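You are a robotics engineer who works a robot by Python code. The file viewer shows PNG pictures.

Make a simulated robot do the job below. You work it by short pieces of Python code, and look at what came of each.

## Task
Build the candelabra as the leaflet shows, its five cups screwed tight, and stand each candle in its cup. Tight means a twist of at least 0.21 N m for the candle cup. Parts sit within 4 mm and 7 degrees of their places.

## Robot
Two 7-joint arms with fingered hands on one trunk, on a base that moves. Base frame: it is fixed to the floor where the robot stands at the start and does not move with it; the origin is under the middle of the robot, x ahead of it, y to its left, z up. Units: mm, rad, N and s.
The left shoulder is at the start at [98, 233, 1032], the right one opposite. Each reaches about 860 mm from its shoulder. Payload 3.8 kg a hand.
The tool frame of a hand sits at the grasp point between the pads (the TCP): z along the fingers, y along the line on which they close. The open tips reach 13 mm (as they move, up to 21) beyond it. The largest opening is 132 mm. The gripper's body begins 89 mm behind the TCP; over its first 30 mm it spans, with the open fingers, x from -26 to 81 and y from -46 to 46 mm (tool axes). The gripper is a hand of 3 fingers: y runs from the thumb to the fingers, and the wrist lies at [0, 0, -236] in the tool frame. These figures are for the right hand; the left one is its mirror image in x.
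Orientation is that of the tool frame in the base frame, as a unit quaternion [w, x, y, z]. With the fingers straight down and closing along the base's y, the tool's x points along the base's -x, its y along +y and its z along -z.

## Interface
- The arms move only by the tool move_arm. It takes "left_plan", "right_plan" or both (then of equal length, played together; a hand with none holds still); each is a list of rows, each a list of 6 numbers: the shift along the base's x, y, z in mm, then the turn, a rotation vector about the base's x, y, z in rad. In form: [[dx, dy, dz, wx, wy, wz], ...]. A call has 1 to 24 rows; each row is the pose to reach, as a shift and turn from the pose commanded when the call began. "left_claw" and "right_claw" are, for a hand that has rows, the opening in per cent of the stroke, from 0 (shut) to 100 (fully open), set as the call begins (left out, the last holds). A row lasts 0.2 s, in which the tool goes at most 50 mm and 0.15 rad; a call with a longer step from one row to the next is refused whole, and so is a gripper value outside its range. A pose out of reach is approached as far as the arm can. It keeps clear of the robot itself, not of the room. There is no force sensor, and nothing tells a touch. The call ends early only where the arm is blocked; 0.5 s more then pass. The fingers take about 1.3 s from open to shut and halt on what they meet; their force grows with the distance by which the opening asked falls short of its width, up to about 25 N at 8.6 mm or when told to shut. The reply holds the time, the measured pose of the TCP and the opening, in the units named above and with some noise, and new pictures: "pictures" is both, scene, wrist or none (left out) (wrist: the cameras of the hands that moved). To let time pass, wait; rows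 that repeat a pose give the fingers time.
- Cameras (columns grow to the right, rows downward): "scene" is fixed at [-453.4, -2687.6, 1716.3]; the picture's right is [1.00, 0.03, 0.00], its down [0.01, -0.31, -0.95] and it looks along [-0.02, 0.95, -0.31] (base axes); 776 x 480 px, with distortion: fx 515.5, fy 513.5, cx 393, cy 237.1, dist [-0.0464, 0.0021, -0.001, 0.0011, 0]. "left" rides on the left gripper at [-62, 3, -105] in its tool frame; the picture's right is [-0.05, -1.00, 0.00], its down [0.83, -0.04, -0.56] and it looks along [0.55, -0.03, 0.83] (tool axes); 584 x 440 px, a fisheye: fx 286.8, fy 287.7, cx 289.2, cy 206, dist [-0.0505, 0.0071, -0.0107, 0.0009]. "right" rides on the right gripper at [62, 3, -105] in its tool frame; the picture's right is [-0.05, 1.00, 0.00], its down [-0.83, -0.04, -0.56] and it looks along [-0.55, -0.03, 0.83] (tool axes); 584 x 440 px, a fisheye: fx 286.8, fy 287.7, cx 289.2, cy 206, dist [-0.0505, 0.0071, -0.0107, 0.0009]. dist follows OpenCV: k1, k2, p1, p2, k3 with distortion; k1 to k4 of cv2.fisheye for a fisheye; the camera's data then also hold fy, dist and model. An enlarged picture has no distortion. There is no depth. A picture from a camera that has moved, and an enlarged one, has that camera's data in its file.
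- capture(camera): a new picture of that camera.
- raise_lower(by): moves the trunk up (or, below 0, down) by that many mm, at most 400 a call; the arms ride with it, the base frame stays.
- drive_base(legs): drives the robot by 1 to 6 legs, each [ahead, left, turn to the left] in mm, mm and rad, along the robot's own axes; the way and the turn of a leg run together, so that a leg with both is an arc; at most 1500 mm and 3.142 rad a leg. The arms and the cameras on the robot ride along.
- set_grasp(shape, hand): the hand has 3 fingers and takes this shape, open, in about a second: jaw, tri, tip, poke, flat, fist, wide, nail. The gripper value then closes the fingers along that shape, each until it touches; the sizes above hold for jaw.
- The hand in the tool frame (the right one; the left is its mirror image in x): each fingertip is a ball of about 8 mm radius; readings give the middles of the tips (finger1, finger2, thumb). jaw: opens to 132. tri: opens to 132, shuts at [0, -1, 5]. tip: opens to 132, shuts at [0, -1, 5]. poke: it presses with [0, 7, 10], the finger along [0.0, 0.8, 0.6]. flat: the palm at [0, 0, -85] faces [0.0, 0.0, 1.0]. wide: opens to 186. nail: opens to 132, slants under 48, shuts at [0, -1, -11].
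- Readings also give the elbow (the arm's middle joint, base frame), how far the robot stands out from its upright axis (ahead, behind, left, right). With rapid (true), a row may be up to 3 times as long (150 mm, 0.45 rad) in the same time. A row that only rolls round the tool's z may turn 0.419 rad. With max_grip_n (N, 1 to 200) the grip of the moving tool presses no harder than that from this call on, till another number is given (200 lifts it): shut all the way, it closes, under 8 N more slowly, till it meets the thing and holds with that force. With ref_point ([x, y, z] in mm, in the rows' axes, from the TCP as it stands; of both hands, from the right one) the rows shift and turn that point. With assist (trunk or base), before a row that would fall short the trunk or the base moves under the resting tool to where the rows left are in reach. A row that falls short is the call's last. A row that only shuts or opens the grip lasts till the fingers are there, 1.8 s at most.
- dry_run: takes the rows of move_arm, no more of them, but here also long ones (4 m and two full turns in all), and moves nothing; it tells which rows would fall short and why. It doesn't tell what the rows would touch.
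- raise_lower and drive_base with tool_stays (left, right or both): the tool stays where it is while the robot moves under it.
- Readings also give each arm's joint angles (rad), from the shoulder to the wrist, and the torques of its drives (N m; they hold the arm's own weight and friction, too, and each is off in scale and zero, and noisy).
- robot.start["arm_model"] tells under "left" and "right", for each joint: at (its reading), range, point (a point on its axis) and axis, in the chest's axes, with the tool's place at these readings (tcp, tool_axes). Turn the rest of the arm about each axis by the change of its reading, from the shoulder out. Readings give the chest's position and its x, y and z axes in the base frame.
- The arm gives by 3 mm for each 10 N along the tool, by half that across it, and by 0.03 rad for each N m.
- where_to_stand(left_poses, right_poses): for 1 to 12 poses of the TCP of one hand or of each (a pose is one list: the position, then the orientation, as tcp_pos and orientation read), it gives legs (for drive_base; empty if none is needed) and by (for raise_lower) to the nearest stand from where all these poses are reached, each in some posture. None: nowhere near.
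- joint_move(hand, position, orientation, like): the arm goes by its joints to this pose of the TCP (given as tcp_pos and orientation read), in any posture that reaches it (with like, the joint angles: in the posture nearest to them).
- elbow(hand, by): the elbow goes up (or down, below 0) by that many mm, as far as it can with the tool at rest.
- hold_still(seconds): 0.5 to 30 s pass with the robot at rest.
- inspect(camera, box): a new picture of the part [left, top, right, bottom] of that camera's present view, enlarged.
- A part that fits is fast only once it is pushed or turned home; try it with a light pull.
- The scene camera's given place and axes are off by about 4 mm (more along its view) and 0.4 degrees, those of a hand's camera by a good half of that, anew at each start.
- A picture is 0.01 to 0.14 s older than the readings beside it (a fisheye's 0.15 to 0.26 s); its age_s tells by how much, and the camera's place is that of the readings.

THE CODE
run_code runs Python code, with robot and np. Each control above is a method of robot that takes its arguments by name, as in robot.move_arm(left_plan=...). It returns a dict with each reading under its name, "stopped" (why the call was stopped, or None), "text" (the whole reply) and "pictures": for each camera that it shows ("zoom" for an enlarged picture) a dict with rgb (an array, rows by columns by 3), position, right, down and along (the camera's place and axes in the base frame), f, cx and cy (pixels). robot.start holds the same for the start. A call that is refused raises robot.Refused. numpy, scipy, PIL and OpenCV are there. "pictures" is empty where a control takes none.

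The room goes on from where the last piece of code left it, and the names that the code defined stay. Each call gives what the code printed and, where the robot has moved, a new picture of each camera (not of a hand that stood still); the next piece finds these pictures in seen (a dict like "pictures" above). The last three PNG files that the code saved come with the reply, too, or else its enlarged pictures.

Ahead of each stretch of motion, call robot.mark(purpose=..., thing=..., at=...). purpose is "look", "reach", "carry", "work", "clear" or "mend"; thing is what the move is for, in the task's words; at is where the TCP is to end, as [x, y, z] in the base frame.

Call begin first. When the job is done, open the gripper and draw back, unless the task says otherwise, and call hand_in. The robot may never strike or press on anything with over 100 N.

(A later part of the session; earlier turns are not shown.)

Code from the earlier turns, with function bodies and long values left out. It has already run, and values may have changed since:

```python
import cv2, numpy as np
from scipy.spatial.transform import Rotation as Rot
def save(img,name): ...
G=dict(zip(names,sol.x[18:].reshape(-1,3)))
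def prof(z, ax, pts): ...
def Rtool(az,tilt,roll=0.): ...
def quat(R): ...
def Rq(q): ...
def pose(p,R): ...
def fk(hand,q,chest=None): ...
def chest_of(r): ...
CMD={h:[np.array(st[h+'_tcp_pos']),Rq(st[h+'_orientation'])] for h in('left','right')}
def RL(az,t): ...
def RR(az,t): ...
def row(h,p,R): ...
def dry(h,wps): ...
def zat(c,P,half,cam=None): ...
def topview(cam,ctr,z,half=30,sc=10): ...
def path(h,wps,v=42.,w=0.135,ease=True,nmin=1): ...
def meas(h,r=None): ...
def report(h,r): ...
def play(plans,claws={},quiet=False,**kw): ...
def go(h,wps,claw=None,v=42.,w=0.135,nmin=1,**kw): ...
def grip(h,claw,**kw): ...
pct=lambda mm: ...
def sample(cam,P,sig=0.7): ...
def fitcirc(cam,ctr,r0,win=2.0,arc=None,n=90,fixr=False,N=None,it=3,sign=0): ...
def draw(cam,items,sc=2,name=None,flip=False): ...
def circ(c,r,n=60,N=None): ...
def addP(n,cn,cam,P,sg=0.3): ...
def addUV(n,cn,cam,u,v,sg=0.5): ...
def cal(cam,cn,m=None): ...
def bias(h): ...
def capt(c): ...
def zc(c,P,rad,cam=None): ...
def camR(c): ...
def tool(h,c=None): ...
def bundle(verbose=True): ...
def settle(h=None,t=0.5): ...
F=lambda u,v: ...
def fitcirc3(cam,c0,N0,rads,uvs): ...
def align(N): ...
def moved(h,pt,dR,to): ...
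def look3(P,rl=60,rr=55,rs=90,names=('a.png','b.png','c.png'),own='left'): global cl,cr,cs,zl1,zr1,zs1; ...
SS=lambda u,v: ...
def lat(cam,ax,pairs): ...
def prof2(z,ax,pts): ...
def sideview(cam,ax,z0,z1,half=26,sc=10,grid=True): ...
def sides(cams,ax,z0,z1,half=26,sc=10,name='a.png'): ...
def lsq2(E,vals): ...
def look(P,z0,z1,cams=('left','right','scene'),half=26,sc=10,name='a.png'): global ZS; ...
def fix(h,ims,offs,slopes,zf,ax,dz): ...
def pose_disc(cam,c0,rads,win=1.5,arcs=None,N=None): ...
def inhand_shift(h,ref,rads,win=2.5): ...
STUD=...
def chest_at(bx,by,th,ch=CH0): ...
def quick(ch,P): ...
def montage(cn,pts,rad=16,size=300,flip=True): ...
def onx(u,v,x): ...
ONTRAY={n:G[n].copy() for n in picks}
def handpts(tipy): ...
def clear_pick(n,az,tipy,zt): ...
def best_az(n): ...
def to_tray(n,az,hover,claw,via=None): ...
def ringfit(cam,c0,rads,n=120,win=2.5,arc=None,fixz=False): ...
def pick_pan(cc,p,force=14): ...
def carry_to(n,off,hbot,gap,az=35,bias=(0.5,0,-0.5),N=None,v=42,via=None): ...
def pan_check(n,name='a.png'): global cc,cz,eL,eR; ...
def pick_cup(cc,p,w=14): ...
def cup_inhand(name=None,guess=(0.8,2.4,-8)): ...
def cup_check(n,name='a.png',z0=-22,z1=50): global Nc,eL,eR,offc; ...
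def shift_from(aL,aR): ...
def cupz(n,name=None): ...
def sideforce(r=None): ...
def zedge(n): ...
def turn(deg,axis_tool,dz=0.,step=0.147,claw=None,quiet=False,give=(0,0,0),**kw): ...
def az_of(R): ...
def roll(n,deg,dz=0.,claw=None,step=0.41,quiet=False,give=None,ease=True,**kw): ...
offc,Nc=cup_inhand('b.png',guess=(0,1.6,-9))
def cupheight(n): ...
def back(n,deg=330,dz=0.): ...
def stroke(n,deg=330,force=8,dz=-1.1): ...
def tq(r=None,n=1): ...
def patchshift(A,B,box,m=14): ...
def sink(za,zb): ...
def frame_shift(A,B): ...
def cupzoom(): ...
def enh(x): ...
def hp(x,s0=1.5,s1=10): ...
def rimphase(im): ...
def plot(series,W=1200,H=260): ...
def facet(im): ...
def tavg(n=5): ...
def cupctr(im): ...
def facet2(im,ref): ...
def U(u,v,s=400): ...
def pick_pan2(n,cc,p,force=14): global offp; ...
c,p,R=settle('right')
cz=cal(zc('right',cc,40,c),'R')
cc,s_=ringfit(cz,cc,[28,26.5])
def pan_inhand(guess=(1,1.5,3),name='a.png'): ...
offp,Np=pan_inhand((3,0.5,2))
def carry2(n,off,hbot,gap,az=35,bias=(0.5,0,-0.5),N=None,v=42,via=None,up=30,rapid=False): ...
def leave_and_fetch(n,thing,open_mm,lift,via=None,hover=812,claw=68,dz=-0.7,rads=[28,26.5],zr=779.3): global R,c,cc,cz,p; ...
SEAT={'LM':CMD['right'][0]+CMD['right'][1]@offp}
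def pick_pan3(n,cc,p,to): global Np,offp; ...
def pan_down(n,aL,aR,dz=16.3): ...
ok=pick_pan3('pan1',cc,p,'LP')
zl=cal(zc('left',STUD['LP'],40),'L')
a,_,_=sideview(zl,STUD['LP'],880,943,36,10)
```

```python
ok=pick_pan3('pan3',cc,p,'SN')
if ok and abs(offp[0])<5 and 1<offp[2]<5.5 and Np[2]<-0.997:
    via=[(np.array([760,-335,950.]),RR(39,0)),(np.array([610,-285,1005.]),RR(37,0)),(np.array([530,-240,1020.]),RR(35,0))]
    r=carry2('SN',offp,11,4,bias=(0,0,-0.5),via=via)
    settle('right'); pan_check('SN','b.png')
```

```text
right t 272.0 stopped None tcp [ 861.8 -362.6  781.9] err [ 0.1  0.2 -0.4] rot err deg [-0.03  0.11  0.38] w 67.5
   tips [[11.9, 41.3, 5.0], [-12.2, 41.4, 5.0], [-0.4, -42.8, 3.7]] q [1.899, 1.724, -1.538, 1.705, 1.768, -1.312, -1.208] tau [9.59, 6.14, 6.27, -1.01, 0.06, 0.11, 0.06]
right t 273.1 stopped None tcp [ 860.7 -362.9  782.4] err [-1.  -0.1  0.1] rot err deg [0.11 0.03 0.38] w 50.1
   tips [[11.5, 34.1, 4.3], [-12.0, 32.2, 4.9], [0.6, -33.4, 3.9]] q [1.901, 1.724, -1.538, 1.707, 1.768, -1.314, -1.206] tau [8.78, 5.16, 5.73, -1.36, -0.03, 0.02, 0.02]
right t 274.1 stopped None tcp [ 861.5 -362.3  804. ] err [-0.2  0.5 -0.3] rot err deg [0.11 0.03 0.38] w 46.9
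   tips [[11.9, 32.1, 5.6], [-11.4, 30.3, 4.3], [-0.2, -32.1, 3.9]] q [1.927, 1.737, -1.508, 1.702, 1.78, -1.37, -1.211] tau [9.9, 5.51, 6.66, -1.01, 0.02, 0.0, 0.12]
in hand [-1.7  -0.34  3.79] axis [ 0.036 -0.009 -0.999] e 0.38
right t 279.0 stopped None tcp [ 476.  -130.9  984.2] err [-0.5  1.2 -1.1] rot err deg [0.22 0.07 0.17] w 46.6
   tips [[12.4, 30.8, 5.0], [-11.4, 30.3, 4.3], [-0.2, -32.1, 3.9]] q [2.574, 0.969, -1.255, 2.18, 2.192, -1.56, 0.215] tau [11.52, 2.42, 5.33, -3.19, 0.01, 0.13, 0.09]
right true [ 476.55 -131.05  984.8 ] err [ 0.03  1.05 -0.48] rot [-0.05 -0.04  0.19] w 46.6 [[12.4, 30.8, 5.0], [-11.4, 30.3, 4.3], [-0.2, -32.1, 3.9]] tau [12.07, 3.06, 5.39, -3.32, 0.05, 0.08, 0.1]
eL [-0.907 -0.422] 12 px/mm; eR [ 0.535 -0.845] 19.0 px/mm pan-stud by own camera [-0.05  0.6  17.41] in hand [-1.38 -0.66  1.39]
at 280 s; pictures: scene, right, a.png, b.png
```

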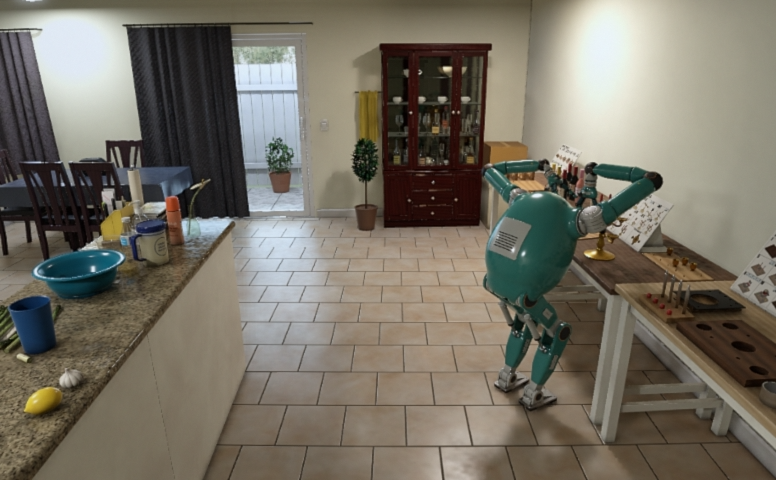

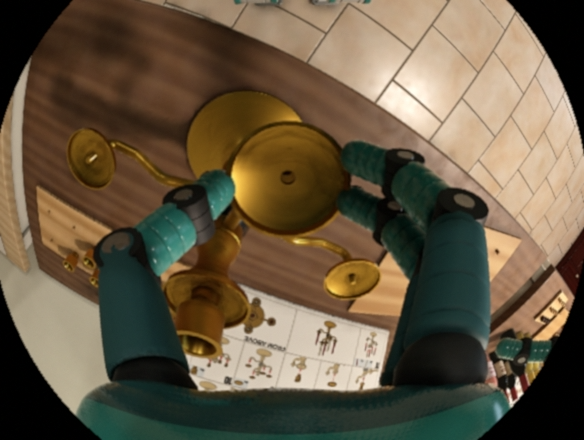

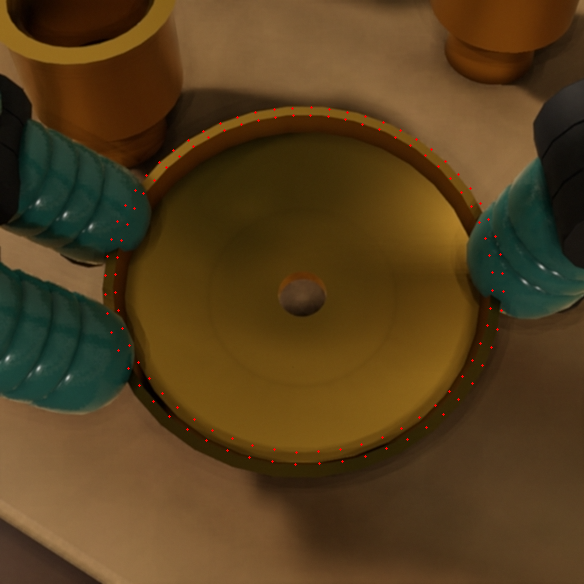

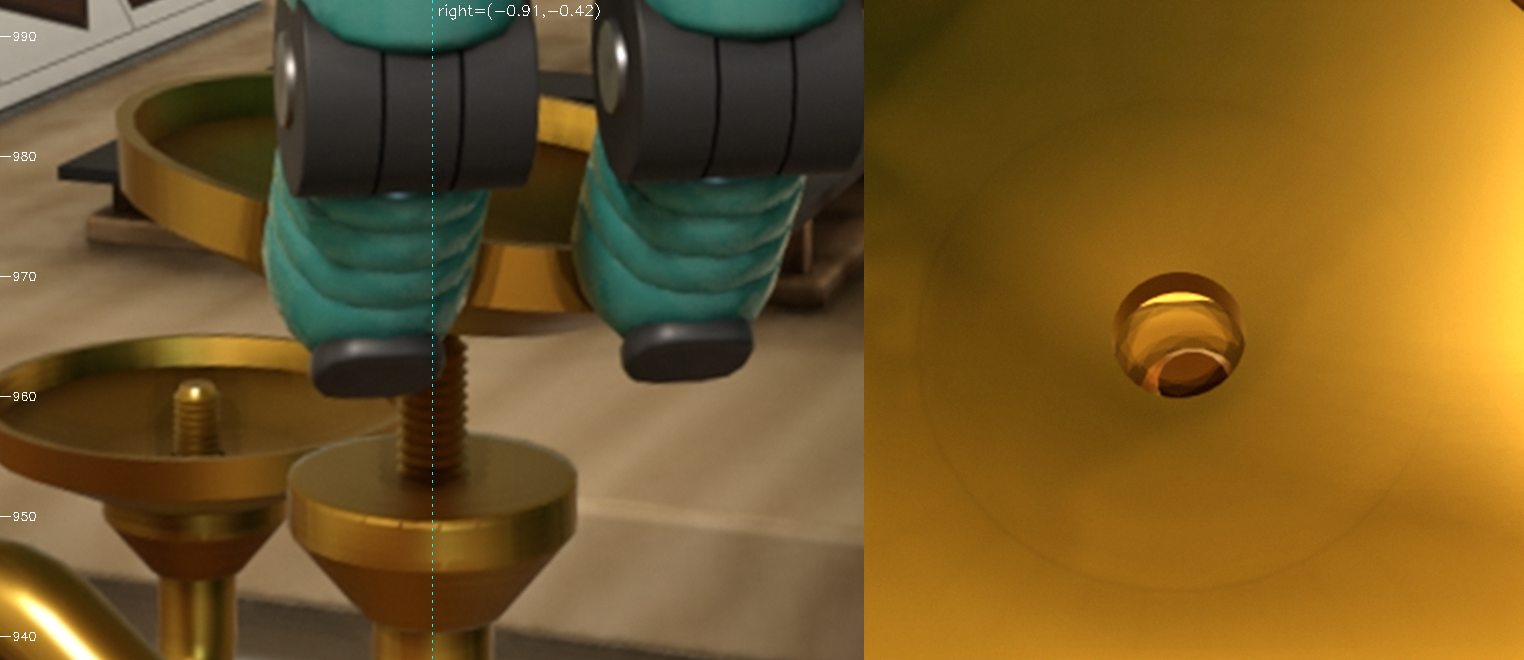

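```python
from scipy.optimize import minimize
def ringfit5(cam,c0,rads,R,tilts=(-12,-8,-4,0,4,8,12)):
    a=np.radians(np.arange(0,360,3)); o=cam['position']
    def pose(x):
        q=c0+R@np.array([x[0],x[1],0]); q=o+(q-o)*(1+x[2]/np.linalg.norm(q-o))
        Q=Rot.from_rotvec(R@np.radians([x[3],x[4],0])).as_matrix(); return q,Q
    def score(x,d):
        q,Q=pose(x); D=np.stack([np.cos(a),np.sin(a),0*a],1)@Q.T; s=0
        for r_ in rads:
            I=np.log(sample(cam,np.stack([q+D*(r_-d),q+D*(r_+d)]))+25); s+=np.sqrt(np.linalg.norm(I[0]-I[1],axis=1)).mean()
        return -s
    res=[]
    for t in tilts:
        g=np.arange(-2,2.1,0.5)
        b=min((score([x,y,z,0,t],0.45),x,y,z) for x in g for y in g for z in(-3,-1.5,0,1.5,3)); x=np.r_[b[1:],0,t]
        for d in(0.3,0.17):
            so=minimize(score,x,args=(d,),method='Nelder-Mead',options=dict(initial_simplex=np.vstack([x,x+np.diag([.25,.25,.8,2,2])]),xatol=.01,fatol=1e-5)); x=so.x
        res.append((so.fun,x))
    f,x=min(res,key=lambda t:t[0]); q,Q=pose(x); return q,Q[:,2],-f
def pan_inhand(guess=(0,0.5,3.3),name='a.png'):
    c=capt('right'); p2,R2=tool('right',c); g=p2+R2@np.array(guess,float); cz=cal(zc('right',g,38,c),'R')
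    ct,N,s=ringfit5(cz,g,[28,26.5],R2); ct,N,e=pose_disc(cz,ct,[28,26.5],win=0.6,N=N)
    o=R2.T@(ct-p2); print('in hand',o.round(2),'axis',(R2.T@N).round(3),'e %.2f s %.2f'%(e,s))
    if name: draw(cz,[(circ(ct,28,60,N),(255,0,0)),(circ(ct,26.5,60,N),(255,0,0)),(circ(ct-8.5*N,3.4,30,N),(0,255,0))],name=name,flip=True,sc=1)
    return o,R2.T@N
offp,Np=pan_inhand((-1.2,-0.5,2.5))
p,R=tool('right'); N=R@Np; print('world N',N,'tilt',np.degrees(np.arccos(N[2])),'hole bottom-stud',p+R@offp-11*N-STUD['SN'])
```

```text
in hand [-1.46  0.27  4.13] axis [ 0.107  0.036 -0.994] e 0.13 s 1.10
world N [-0.109 -0.031  0.994] tilt 6.490664323688303 hole bottom-stud [0.685 1.744 3.74 ]
at 280 s; pictures: a.png
```

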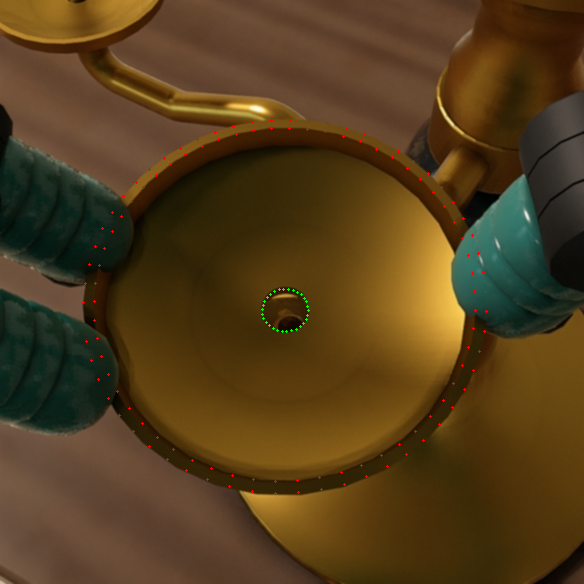

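```python
pan_down('SN',0.7,-0.6,dz=14.3)
```

```text
[ 0.852 -0.171  0.   ]
right t 281.0 stopped None tcp [ 478.8 -131.2  971.2] err [1.4 1.1 0.2] rot err deg [0.07 0.14 0.17] w 46.6
   tips [[12.4, 30.8, 5.0], [-11.4, 30.3, 4.3], [-0.2, -32.1, 3.9]] q [2.548, 0.969, -1.269, 2.206, 2.159, -1.539, 0.223] tau [11.99, 3.24, 5.18, -3.13, -0.21, -0.04, 0.13]
right true [ 478.98 -131.48  970.93] err [ 1.62  0.79 -0.06] rot [ 0.05 -0.11  0.17] w 46.6 [[12.4, 30.8, 5.0], [-11.4, 30.3, 4.3], [-0.2, -32.1, 3.9]] tau [11.85, 2.55, 5.27, -3.19, -0.18, -0.02, 0.07]
eL [-0.906 -0.422] 12 px/mm; eR [ 0.535 -0.845] 18.4 px/mm pan-stud by own camera [ 1.74  1.07 -1.21] in hand [-1.35  0.46  6.14]
(array([-1.048, -0.313,  0.   ]), np.float64(0.0))
at 281 s; pictures: scene, right, a.png
```

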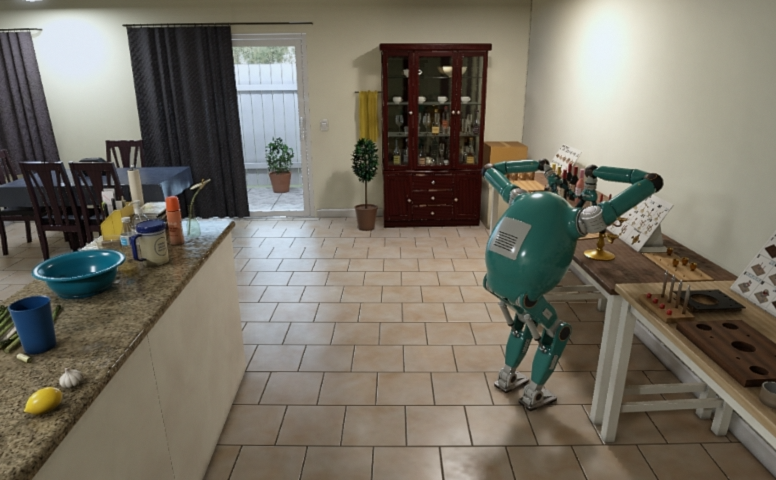

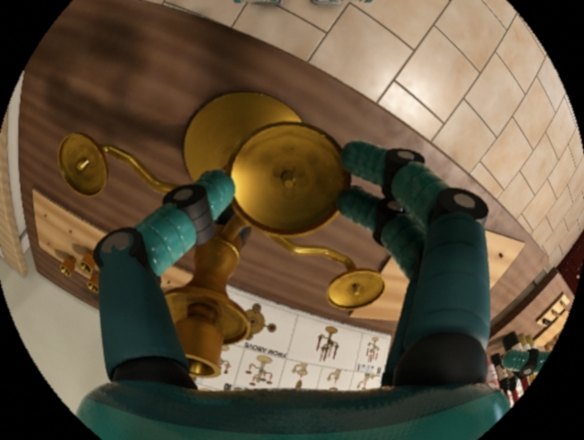

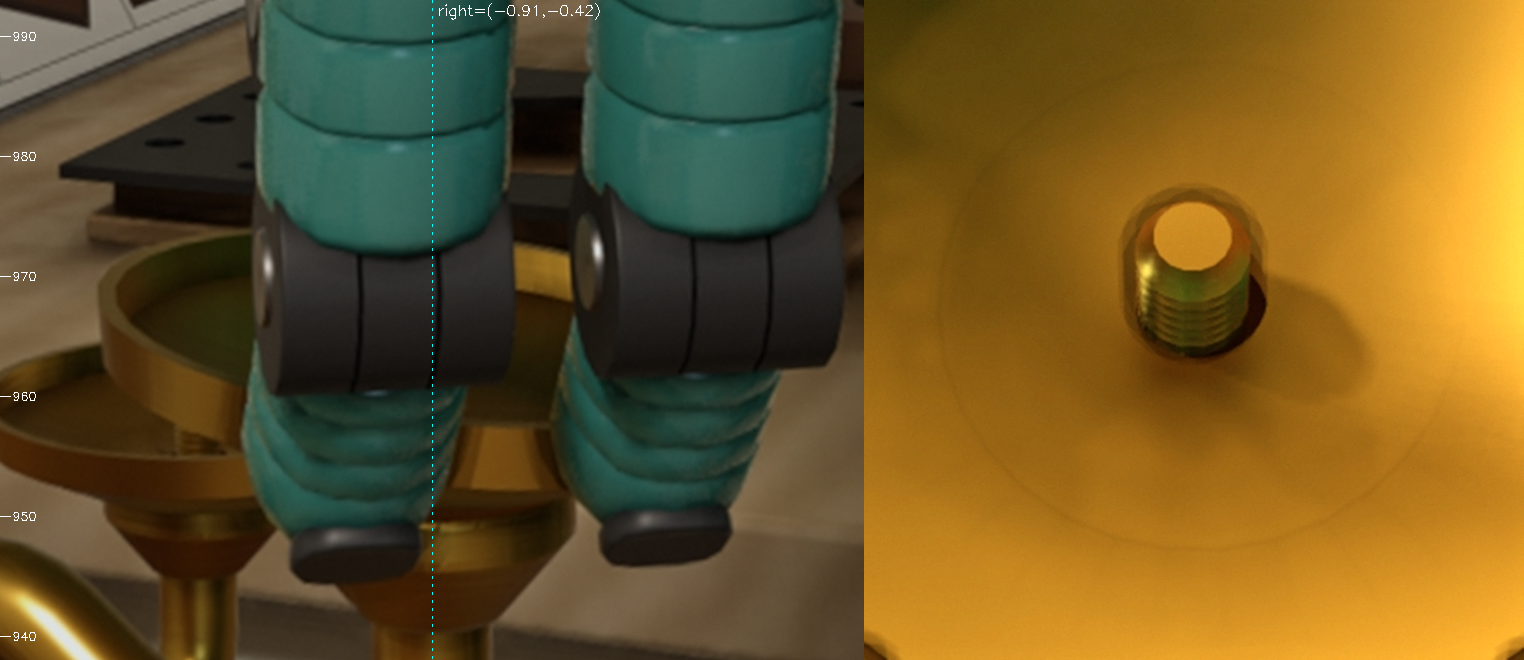

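```python
SEAT['SN']=CMD['right'][0]+CMD['right'][1]@(offp-9.5*Np)+[0,0,9.5]; print(SEAT)
for n in ONTRAY: print(n,[(az,round(clear_pick(n,az,31,797))) for az in range(30,141,10)])
```

```text
{'LM': array([ 573.174, -263.188,  914.9  ]), 'SF': array([ 658.859, -135.9  ,  964.542]), 'LP': array([564.783,  -2.619, 915.003]), 'SN': array([ 479.438, -130.917,  966.911])}
cup2 [(30, 14), (40, 11), (50, 10), (60, 12), (70, 9), (80, 2), (90, -3), (100, -7), (110, -7), (120, -6), (130, -2), (140, 4)]
cup3 [(30, 12), (40, 18), (50, 12), (60, 4), (70, -2), (80, -7), (90, -7), (100, -7), (110, -6), (120, -7), (130, -7), (140, -6)]
cup4 [(30, 3), (40, 7), (50, 11), (60, 9), (70, 9), (80, 12), (90, 17), (100, 24), (110, 31), (120, 37), (130, 30), (140, 22)]
cup5 [(30, -6), (40, -3), (50, 2), (60, 9), (70, 16), (80, 25), (90, 31), (100, 28), (110, 24), (120, 20), (130, 14), (140, 7)]
at 281 s; pictures: none, as the robot has not moved
```

```python
def fetch_cup(n,az,thing,open_mm,lift,via,dz=-0.7):
    global c,p,R,cz,cc
    p0,Rg=CMD['right']
    robot.mark(purpose='clear',thing=thing,at=[float(x) for x in p0+[0,0,lift]])
    play({'right':[(p0+[0,0,dz],Rg)]*2},{'right':pct(open_mm)},quiet=True)
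    robot.mark(purpose='reach',thing='candle cup',at=[float(G[n][0]),float(G[n][1]),798])
    a0=az_of(Rg); pts=[p0+[0,0,lift]]+[np.array(v,float) for v in via]
    end=np.array([G[n][0]-8,G[n][1],891.]); L=np.cumsum([np.linalg.norm(b-a) for a,b in zip([p0]+pts,pts+[end])])
    wps=[(q,RR(a0+(az-a0)*l/L[-1],0)) for q,l in zip(pts,L)]
    r=to_tray(n,az,836,48,via=wps)
    c,p,R=settle('right'); g=np.r_[G[n][:2],806]
    cz=cal(zc('right',g,35,c),'R'); cc,s_=ringfit(cz,g,[16.0,12.45]); print(cc,s_)
    draw(cz,[(circ(cc,x),(255,0,0)) for x in (16,12.45)],name='a.png',flip=True,sc=1)
fetch_cup('cup4',110,'pan on the short arm end',66,30,[(515,-220,1015),(620,-290,1008),(820,-340,950)])
T_=[]
for n in ['SN','LM','SF','LP']:
    zl=cal(zc('left',STUD[n],40),'L'); a,_,_=sideview(zl,STUD[n],STUD[n][2]-30,STUD[n][2]+20,36,6); T_.append(a)
save(np.hstack(T_),'b.png')
```

```text
right t 287.1 stopped None tcp [ 945.9 -354.4  836.3] err [-0.1  3.   0.3] rot err deg [ 0.16  0.03 -0.05] w 48.4
   tips [[11.6, 31.2, 4.7], [-11.8, 31.7, 4.4], [-0.2, -32.9, 4.3]] q [1.829, 1.522, -1.264, 1.236, 1.724, -1.56, -2.744] tau [12.9, 8.03, 6.29, -0.53, -0.01, -0.03, 0.13]
right true [ 947.09 -355.6   836.94] err [1.05 1.83 0.94] rot [ 0.06 -0.06 -0.09] w 48.4 [[11.6, 31.2, 4.7], [-11.8, 31.7, 4.4], [-0.2, -32.9, 4.3]] tau [12.92, 7.69, 6.16, -0.9, -0.04, 0.05, 0.07]
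[ 944.159 -357.537  804.953] 1.643793784722777
at 288 s; pictures: scene, right, a.png, b.png
```

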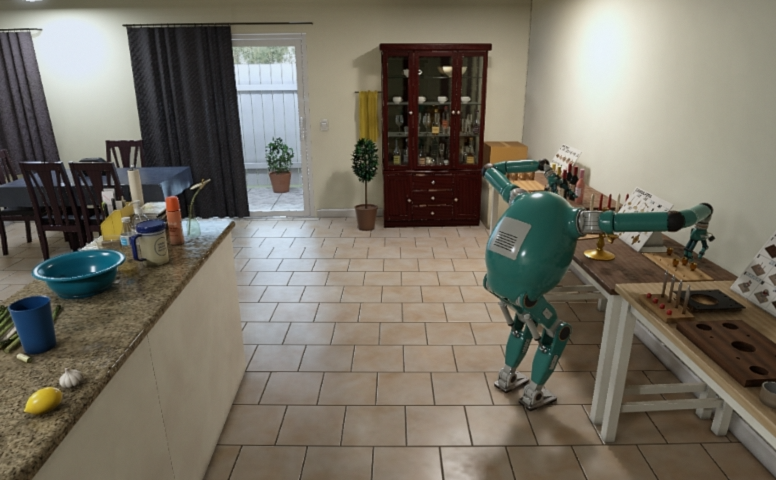

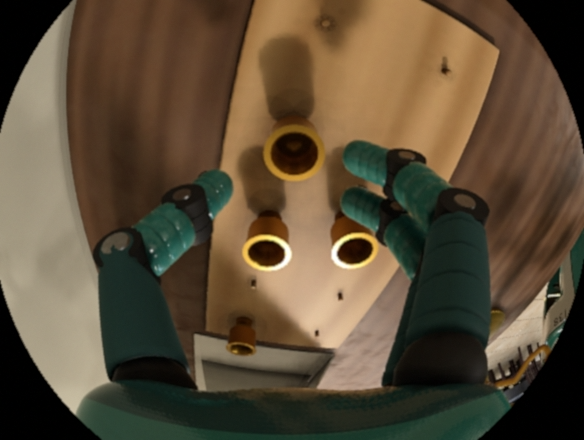

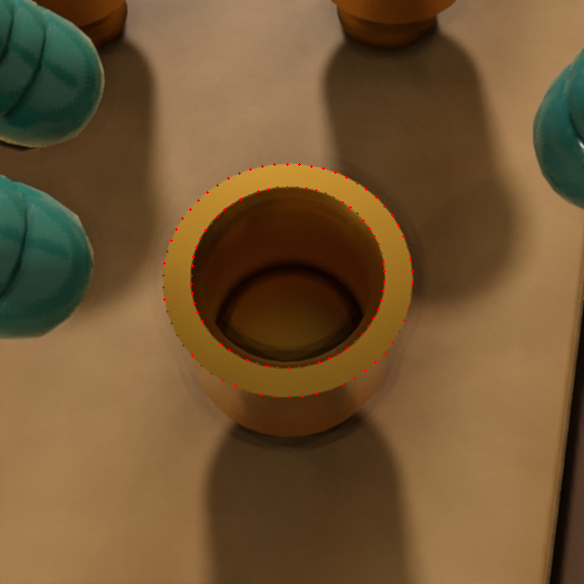

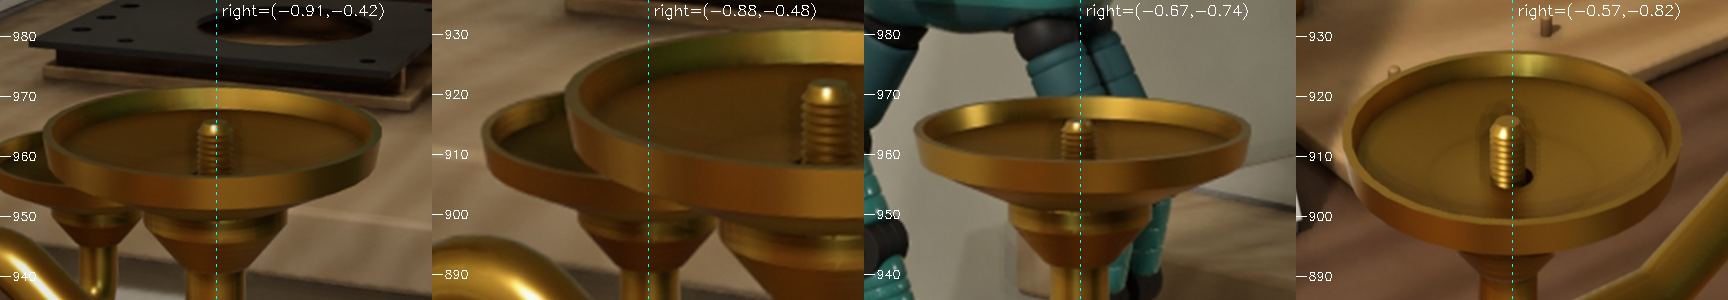

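```python
def pick_cup2(n,cc,p,to):
    global offc,Nc
    Rg=CMD['right'][1]; e=p-CMD['right'][0]
    tgt=np.array([cc[0],cc[1],805.6-8])-Rg@np.array([0.8,2.2,0])-0.6*e
    go('right',[(tgt,Rg)],v=15)
    r=grip('right',pct(14),max_grip_n=200)
    if not 19<r['right_width']<28: print('check grip'); return False
    robot.mark(purpose='carry',thing='candle cup',at=[float(x) for x in STUD[to]+[0,0,22]])
    go('right',[(CMD['right'][0]+[0,0,22],Rg)],v=11)
    settle(); offc,Nc=cup_inhand('a.png'); del ONTRAY[n]; return True
pick_cup2('cup4',cc,p,'LM')
```

```text
right t 288.7 stopped None tcp [ 946.1 -357.4  795.9] err [ 0.8 -0.3 -1.1] rot err deg [ 0.16  0.03 -0.05] w 48.4
   tips [[11.6, 31.2, 4.7], [-11.8, 31.7, 4.4], [-0.2, -32.9, 4.3]] q [1.747, 1.51, -1.267, 1.25, 1.723, -1.473, -2.74] tau [11.87, 9.05, 6.36, -0.56, 0.01, 0.16, 0.01]
right t 290.0 stopped None tcp [ 946.2 -357.5  796.2] err [ 0.9 -0.4 -0.8] rot err deg [ 0.16  0.03 -0.05] w 23.1
   tips [[12.6, 19.4, 5.0], [-12.2, 17.3, 5.1], [0.0, -17.6, 2.8]] q [1.747, 1.511, -1.267, 1.25, 1.723, -1.473, -2.742] tau [12.22, 8.12, 6.35, -1.12, -0.03, 0.08, 0.08]
right t 291.0 stopped None tcp [ 946.2 -356.8  818. ] err [ 0.9  0.3 -1. ] rot err deg [ 0.16  0.03 -0.05] w 23.1
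   tips [[12.6, 19.4, 5.0], [-12.2, 17.3, 5.1], [0.0, -17.6, 2.8]] q [1.78, 1.52, -1.248, 1.248, 1.719, -1.525, -2.74] tau [12.84, 8.17, 6.43, -0.84, 0.02, -0.02, 0.09]
cup top in hand [-0.81  2.47 -9.33] axis in hand [-0.013  0.025 -1.   ] e 0.073 world [ 944.12 -358.13  827.35] [-0.032  0.002  0.999]
at 292 s; pictures: scene, right, a.png
```

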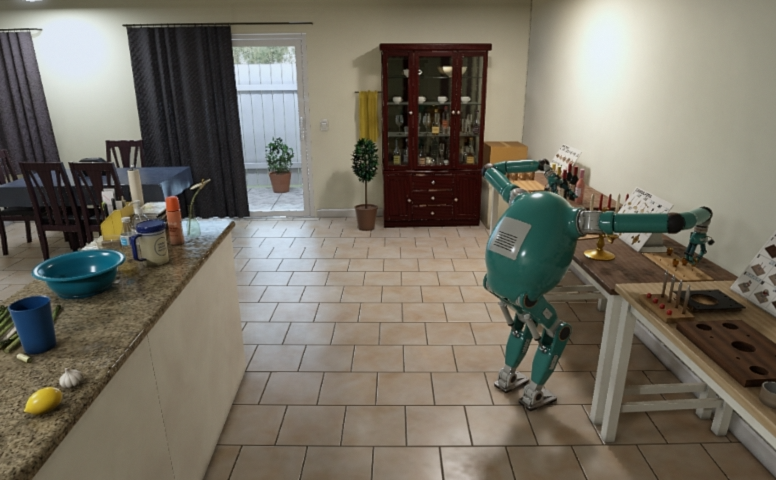

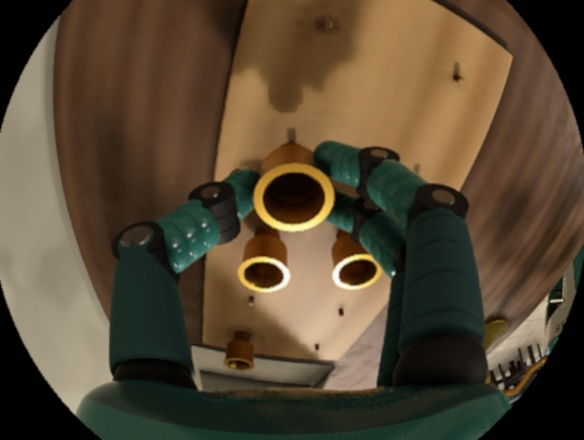

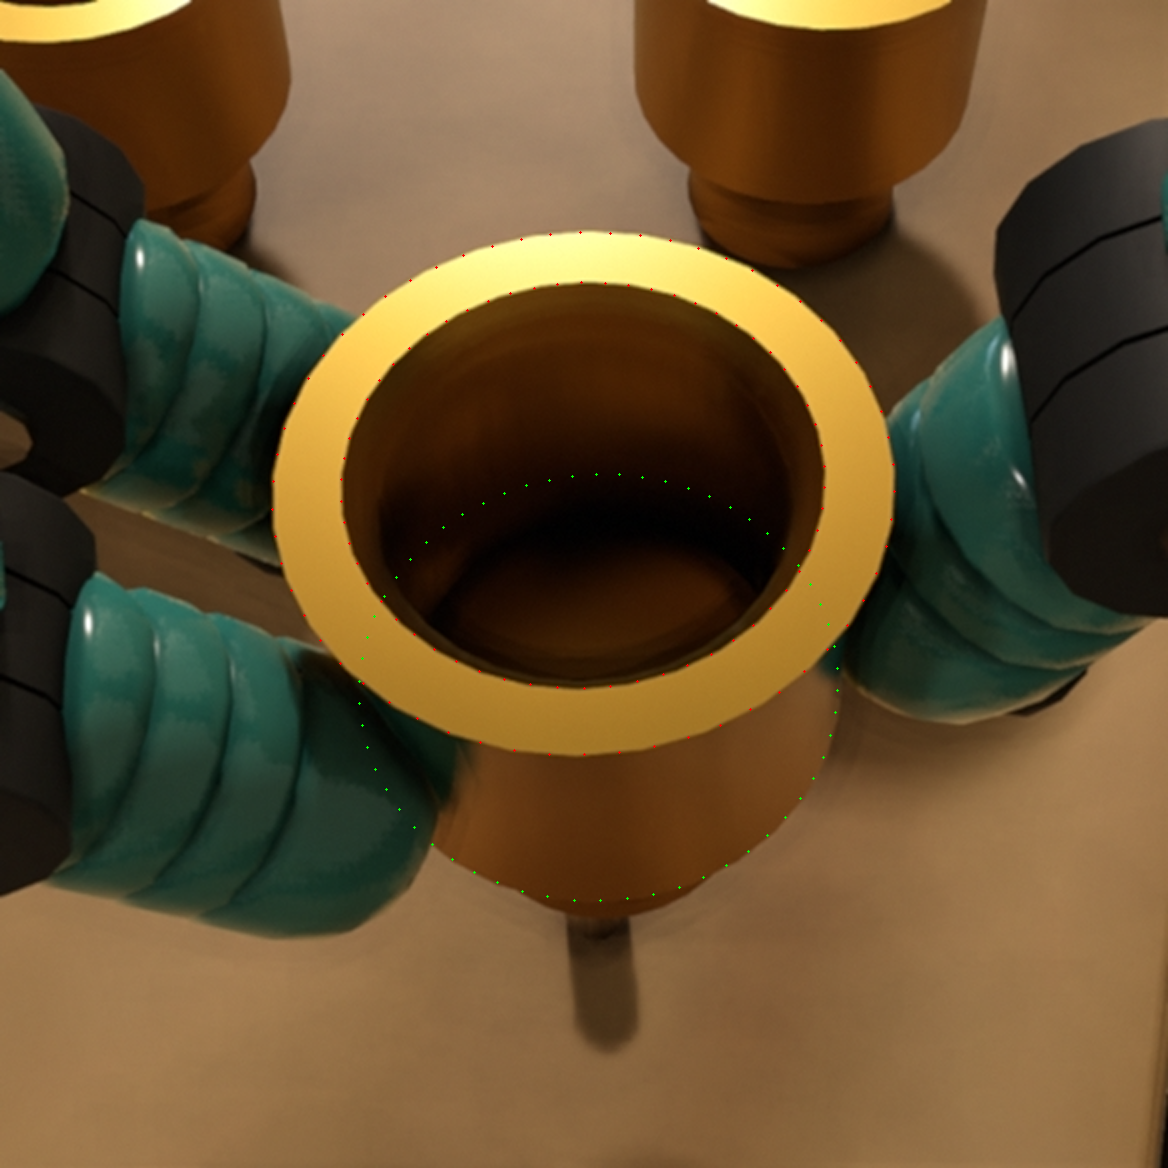

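```python
def carry_cup(n,az,via,gap=17,bias=(0,0,0)):
    Rg=RR(az,0); off=offc-38*Nc
    S=np.r_[SEAT[n][:2],STUD[n][2]]*0.5+STUD[n]*0.5
    tgt=S+[0,0,gap]-Rg@off-np.array(bias)
    p0,R0_=CMD['right']; a0=az_of(R0_)
    pts=[p0+[-6,0,40]]+[np.array(v,float) for v in via]; d=(pts[-1]-tgt)[:2]; d/=np.linalg.norm(d)
    pts+=[np.r_[tgt[:2]+d*55,tgt[2]+24],np.r_[tgt[:2]+d*5,tgt[2]+12]]
    L=np.cumsum([np.linalg.norm(b-a) for a,b in zip([p0]+pts[:-1],pts)])
    wps=[(q,RR(a0+(az-a0)*l/L[-1],0)) for q,l in zip(pts,L)]+[(tgt,Rg)]
    t=dry('right',wps); print(t[:200])
    if 'every row' not in t: return None
    return go('right',wps,w=0.145)
def stud_look(n,name='a.png'):
    """stud top and pan rim by the hand's own camera"""
    global offc,Nc,cz,pc
    offc,Nc=cup_inhand(guess=offc); p,R=tool('right'); S=STUD[n]
    c=capt('right'); p,R=tool('right',c)
    cz=cal(zc('right',S,38,c),'R'); pc,s_=ringfit(cz,S+[0,0,-1.6],[28,26.5],win=3)
    foot=p+R@(offc-38*Nc); print('pan',pc.round(2),'%.2f'%s_,'foot-pan',(foot-pc).round(2))
    z2=cal(zc('right',pc+[0,0,2],14,c),'R')
    a=draw(cz,[(circ(pc,28),(255,0,0)),(circ(foot,9,60,R@Nc),(0,255,0))],sc=1,flip=True)
    b=draw(z2,[(circ(pc+[0,0,1.8],2.0,24),(255,0,0)),(circ(pc+[0,0,-7.7],3.4,30),(255,0,0)),(circ(foot,9,90,R@Nc),(0,255,0)),(circ(np.r_[foot[:2],pc[2]+1.8],2.0,24),(0,255,255))],sc=1,flip=True)
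    sc=z2['f']/((pc-z2['position'])@z2['along']); print('%.1f px/mm'%sc,'right',-z2['right'].round(2))
    save(np.hstack([a,b]),name); return foot-pc,z2
r=carry_cup('LM',197,[(800,-335,945)])
settle('right'); d_,z2=stud_look('LM')
```

```text
every row is in reach
right fingertips at the last pose, as now bent (base frame): [[591.0, -277.0, 956.0], [567.0, -283.0, 956.0], [568.0, -245.0, 958.0]]
right t 294.7 stopped None tcp [ 576.6 -262.6  960.6] err [ 3.4 -0.2 -0.8] rot err deg [-0.23 -0.03 -0.2 ] w 23.1
   tips [[12.6, 19.4, 5.0], [-12.2, 17.3, 5.1], [0.0, -17.6, 2.8]] q [1.895, 1.396, -0.59, 2.407, 2.171, -1.894, -2.813] tau [9.26, 4.73, 4.68, -3.04, 0.02, 0.17, 0.0]
right true [ 576.91 -263.23  961.32] err [ 3.71 -0.87 -0.04] rot [-0.03  0.1  -0.2 ] w 23.1 [[12.6, 19.4, 5.0], [-12.2, 17.3, 5.1], [0.0, -17.6, 2.8]] tau [9.14, 4.89, 4.58, -2.85, 0.02, 0.05, 0.08]
cup top in hand [-1.33  2.34 -9.59] axis in hand [-0.024  0.012 -1.   ] e 0.148 world [ 576.33 -265.86  970.9 ] [-0.018 -0.018  1.   ]
pan [ 571.38 -262.84  915.3 ] 0.87 foot-pan [ 5.63 -2.33 17.61]
13.5 px/mm right [-0.24  0.97 -0.  ]
at 295 s; pictures: scene, right, a.png
```

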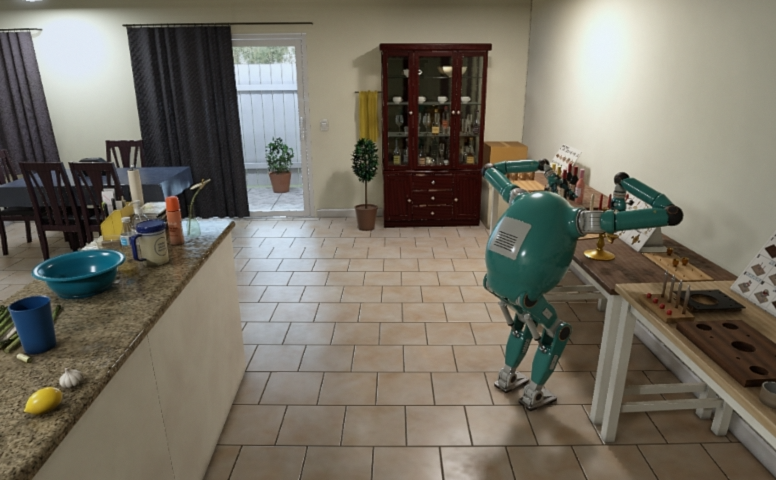

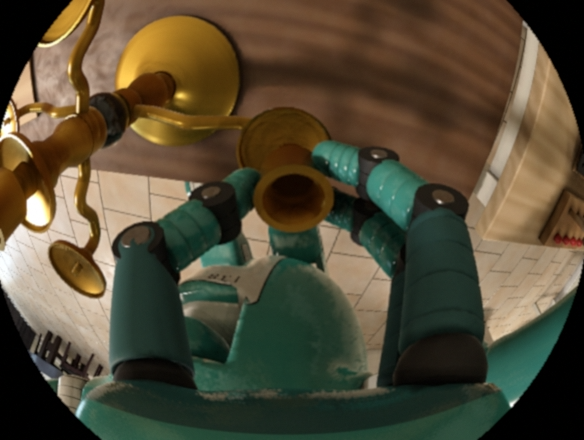

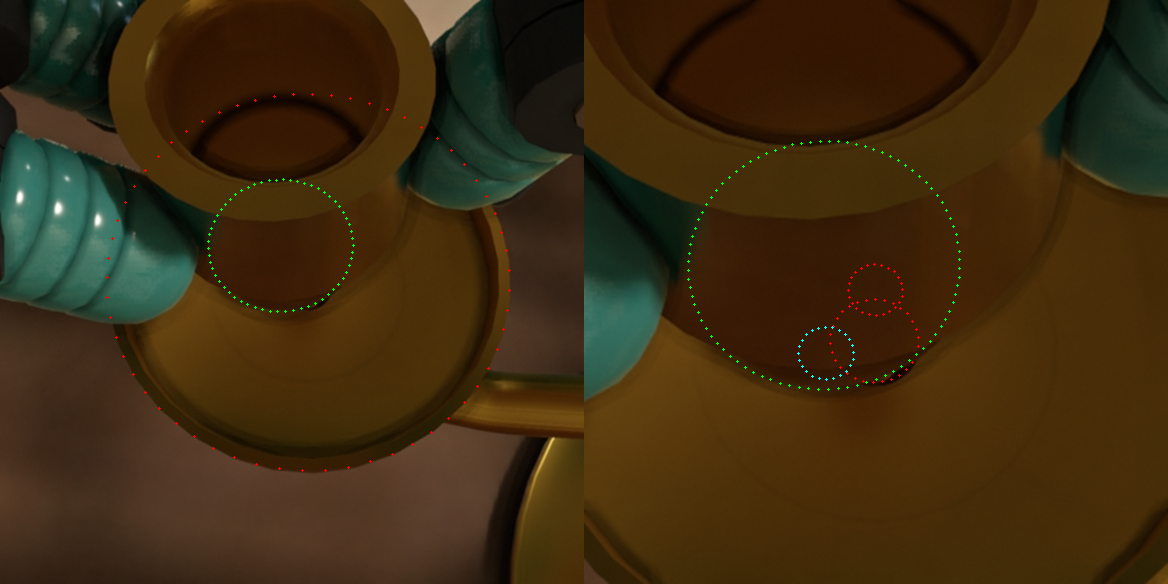

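```python
p0,Rg=CMD['right']
r=go('right',[(p0+[-1.9,1.1,-14.0],Rg)],v=7)
settle('right'); d_=cup_check('LM')
```

```text
right t 296.3 stopped None tcp [ 572.9 -261.4  947.4] err [ 1.6 -0.1  0. ] rot err deg [-0.23 -0.03 -0.2 ] w 23.2
   tips [[12.6, 19.4, 5.0], [-12.2, 17.3, 5.1], [0.0, -17.6, 2.8]] q [1.866, 1.388, -0.6, 2.436, 2.138, -1.869, -2.798] tau [9.52, 4.25, 4.58, -2.92, -0.02, 0.09, 0.1]
right true [ 572.92 -261.02  946.67] err [ 1.62  0.24 -0.69] rot [-0.12  0.03 -0.28] w 23.2 [[12.6, 19.4, 5.0], [-12.2, 17.3, 5.1], [0.0, -17.6, 2.8]] tau [9.7, 4.69, 4.68, -2.95, 0.01, 0.01, 0.06]
cup top in hand [-1.31  2.2  -9.53] axis in hand [-0.023  0.008 -1.   ] e 0.138 world [ 572.3  -263.49  956.2 ] [-0.019 -0.012  1.   ]
pan rim [ 570.62 -262.94  914.45] 0.79 foot-pan [ 2.4  -0.1   3.76] along eR -0.81 along eL -2.06
eL [-0.877 -0.48 ] eR [-0.295  0.955]
at 297 s; pictures: scene, right, a.png
```

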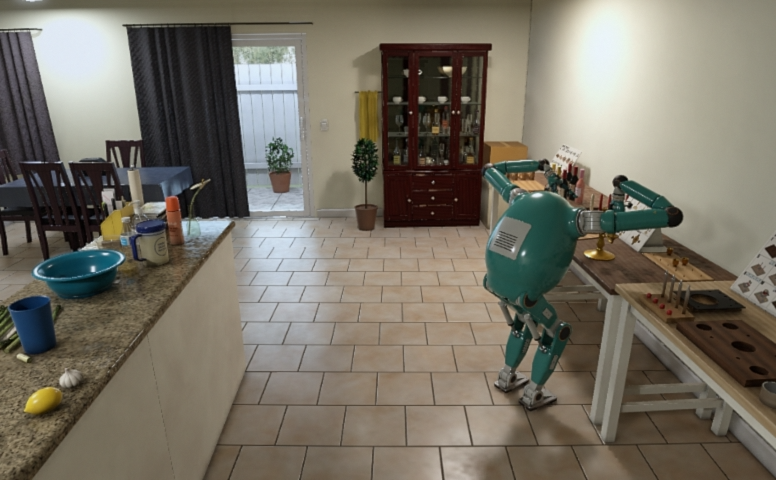

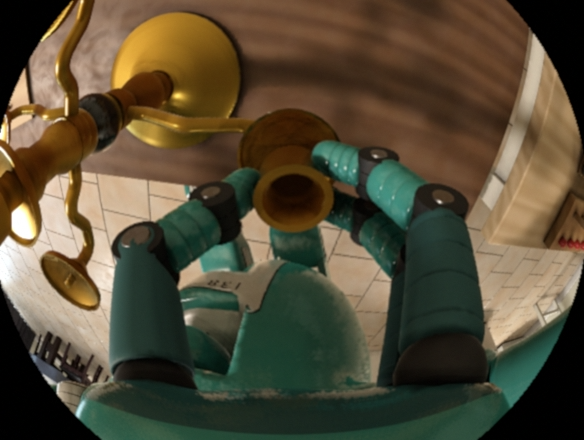

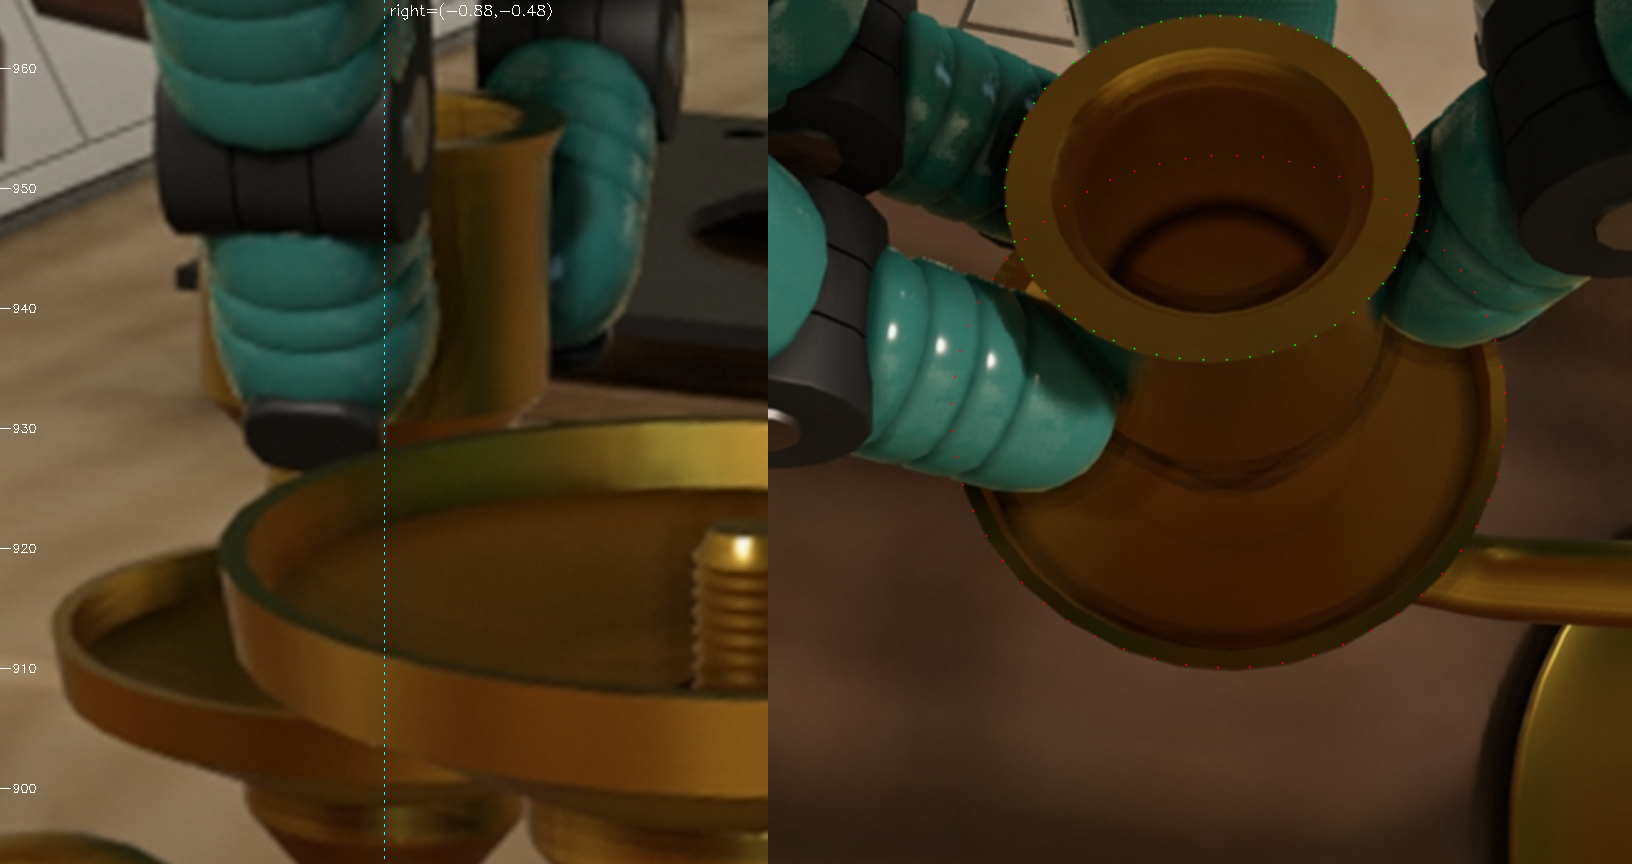

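```python
def cup_down(n,aL,aR,dz):
    sft=shift_from(aL,aR); print(sft); p0,Rg=CMD['right']
    r=play({'right':[(p0+sft+[0,0,-z],Rg) for z in (0.3,2,4.5,7.5,dz)]})
    settle('right'); d=cup_check(n); print(sideforce()); return d
d_=cup_down('LM',-1.3,-0.4,10)
```

```text
[-1.464 -0.033  0.   ]
right t 298.1 stopped None tcp [ 571.2 -260.5  936.1] err [ 1.4  0.8 -1.3] rot err deg [-0.23 -0.03 -0.2 ] w 23.2
   tips [[12.4, 19.1, 3.9], [-12.2, 17.3, 5.1], [0.0, -17.6, 2.8]] q [1.841, 1.386, -0.606, 2.459, 2.115, -1.854, -2.793] tau [9.4, 4.17, 4.17, -2.46, 0.21, 0.25, 0.1]
right true [ 571.98 -260.84  937.42] err [2.15 0.45 0.07] rot [-0.28  0.05 -0.34] w 23.2 [[12.4, 19.1, 3.9], [-12.2, 17.3, 5.1], [0.0, -17.6, 2.8]] tau [9.7, 3.88, 4.33, -2.4, 0.12, 0.3, 0.03]
cup top in hand [-0.99  1.88 -9.85] axis in hand [-0.004 -0.004 -1.   ] e 0.056 world [ 571.57 -262.88  947.28] [-0.004  0.008  1.   ]
pan rim [ 571.01 -262.37  914.98] 0.78 foot-pan [ 0.73 -0.8  -5.7 ] along eR -0.99 along eL -0.25
eL [-0.877 -0.48 ] eR [-0.305  0.952]
(array([ 0.675, -0.408,  0.   ]), np.float64(-0.04000000000000001))
at 299 s; pictures: scene, right, a.png
```

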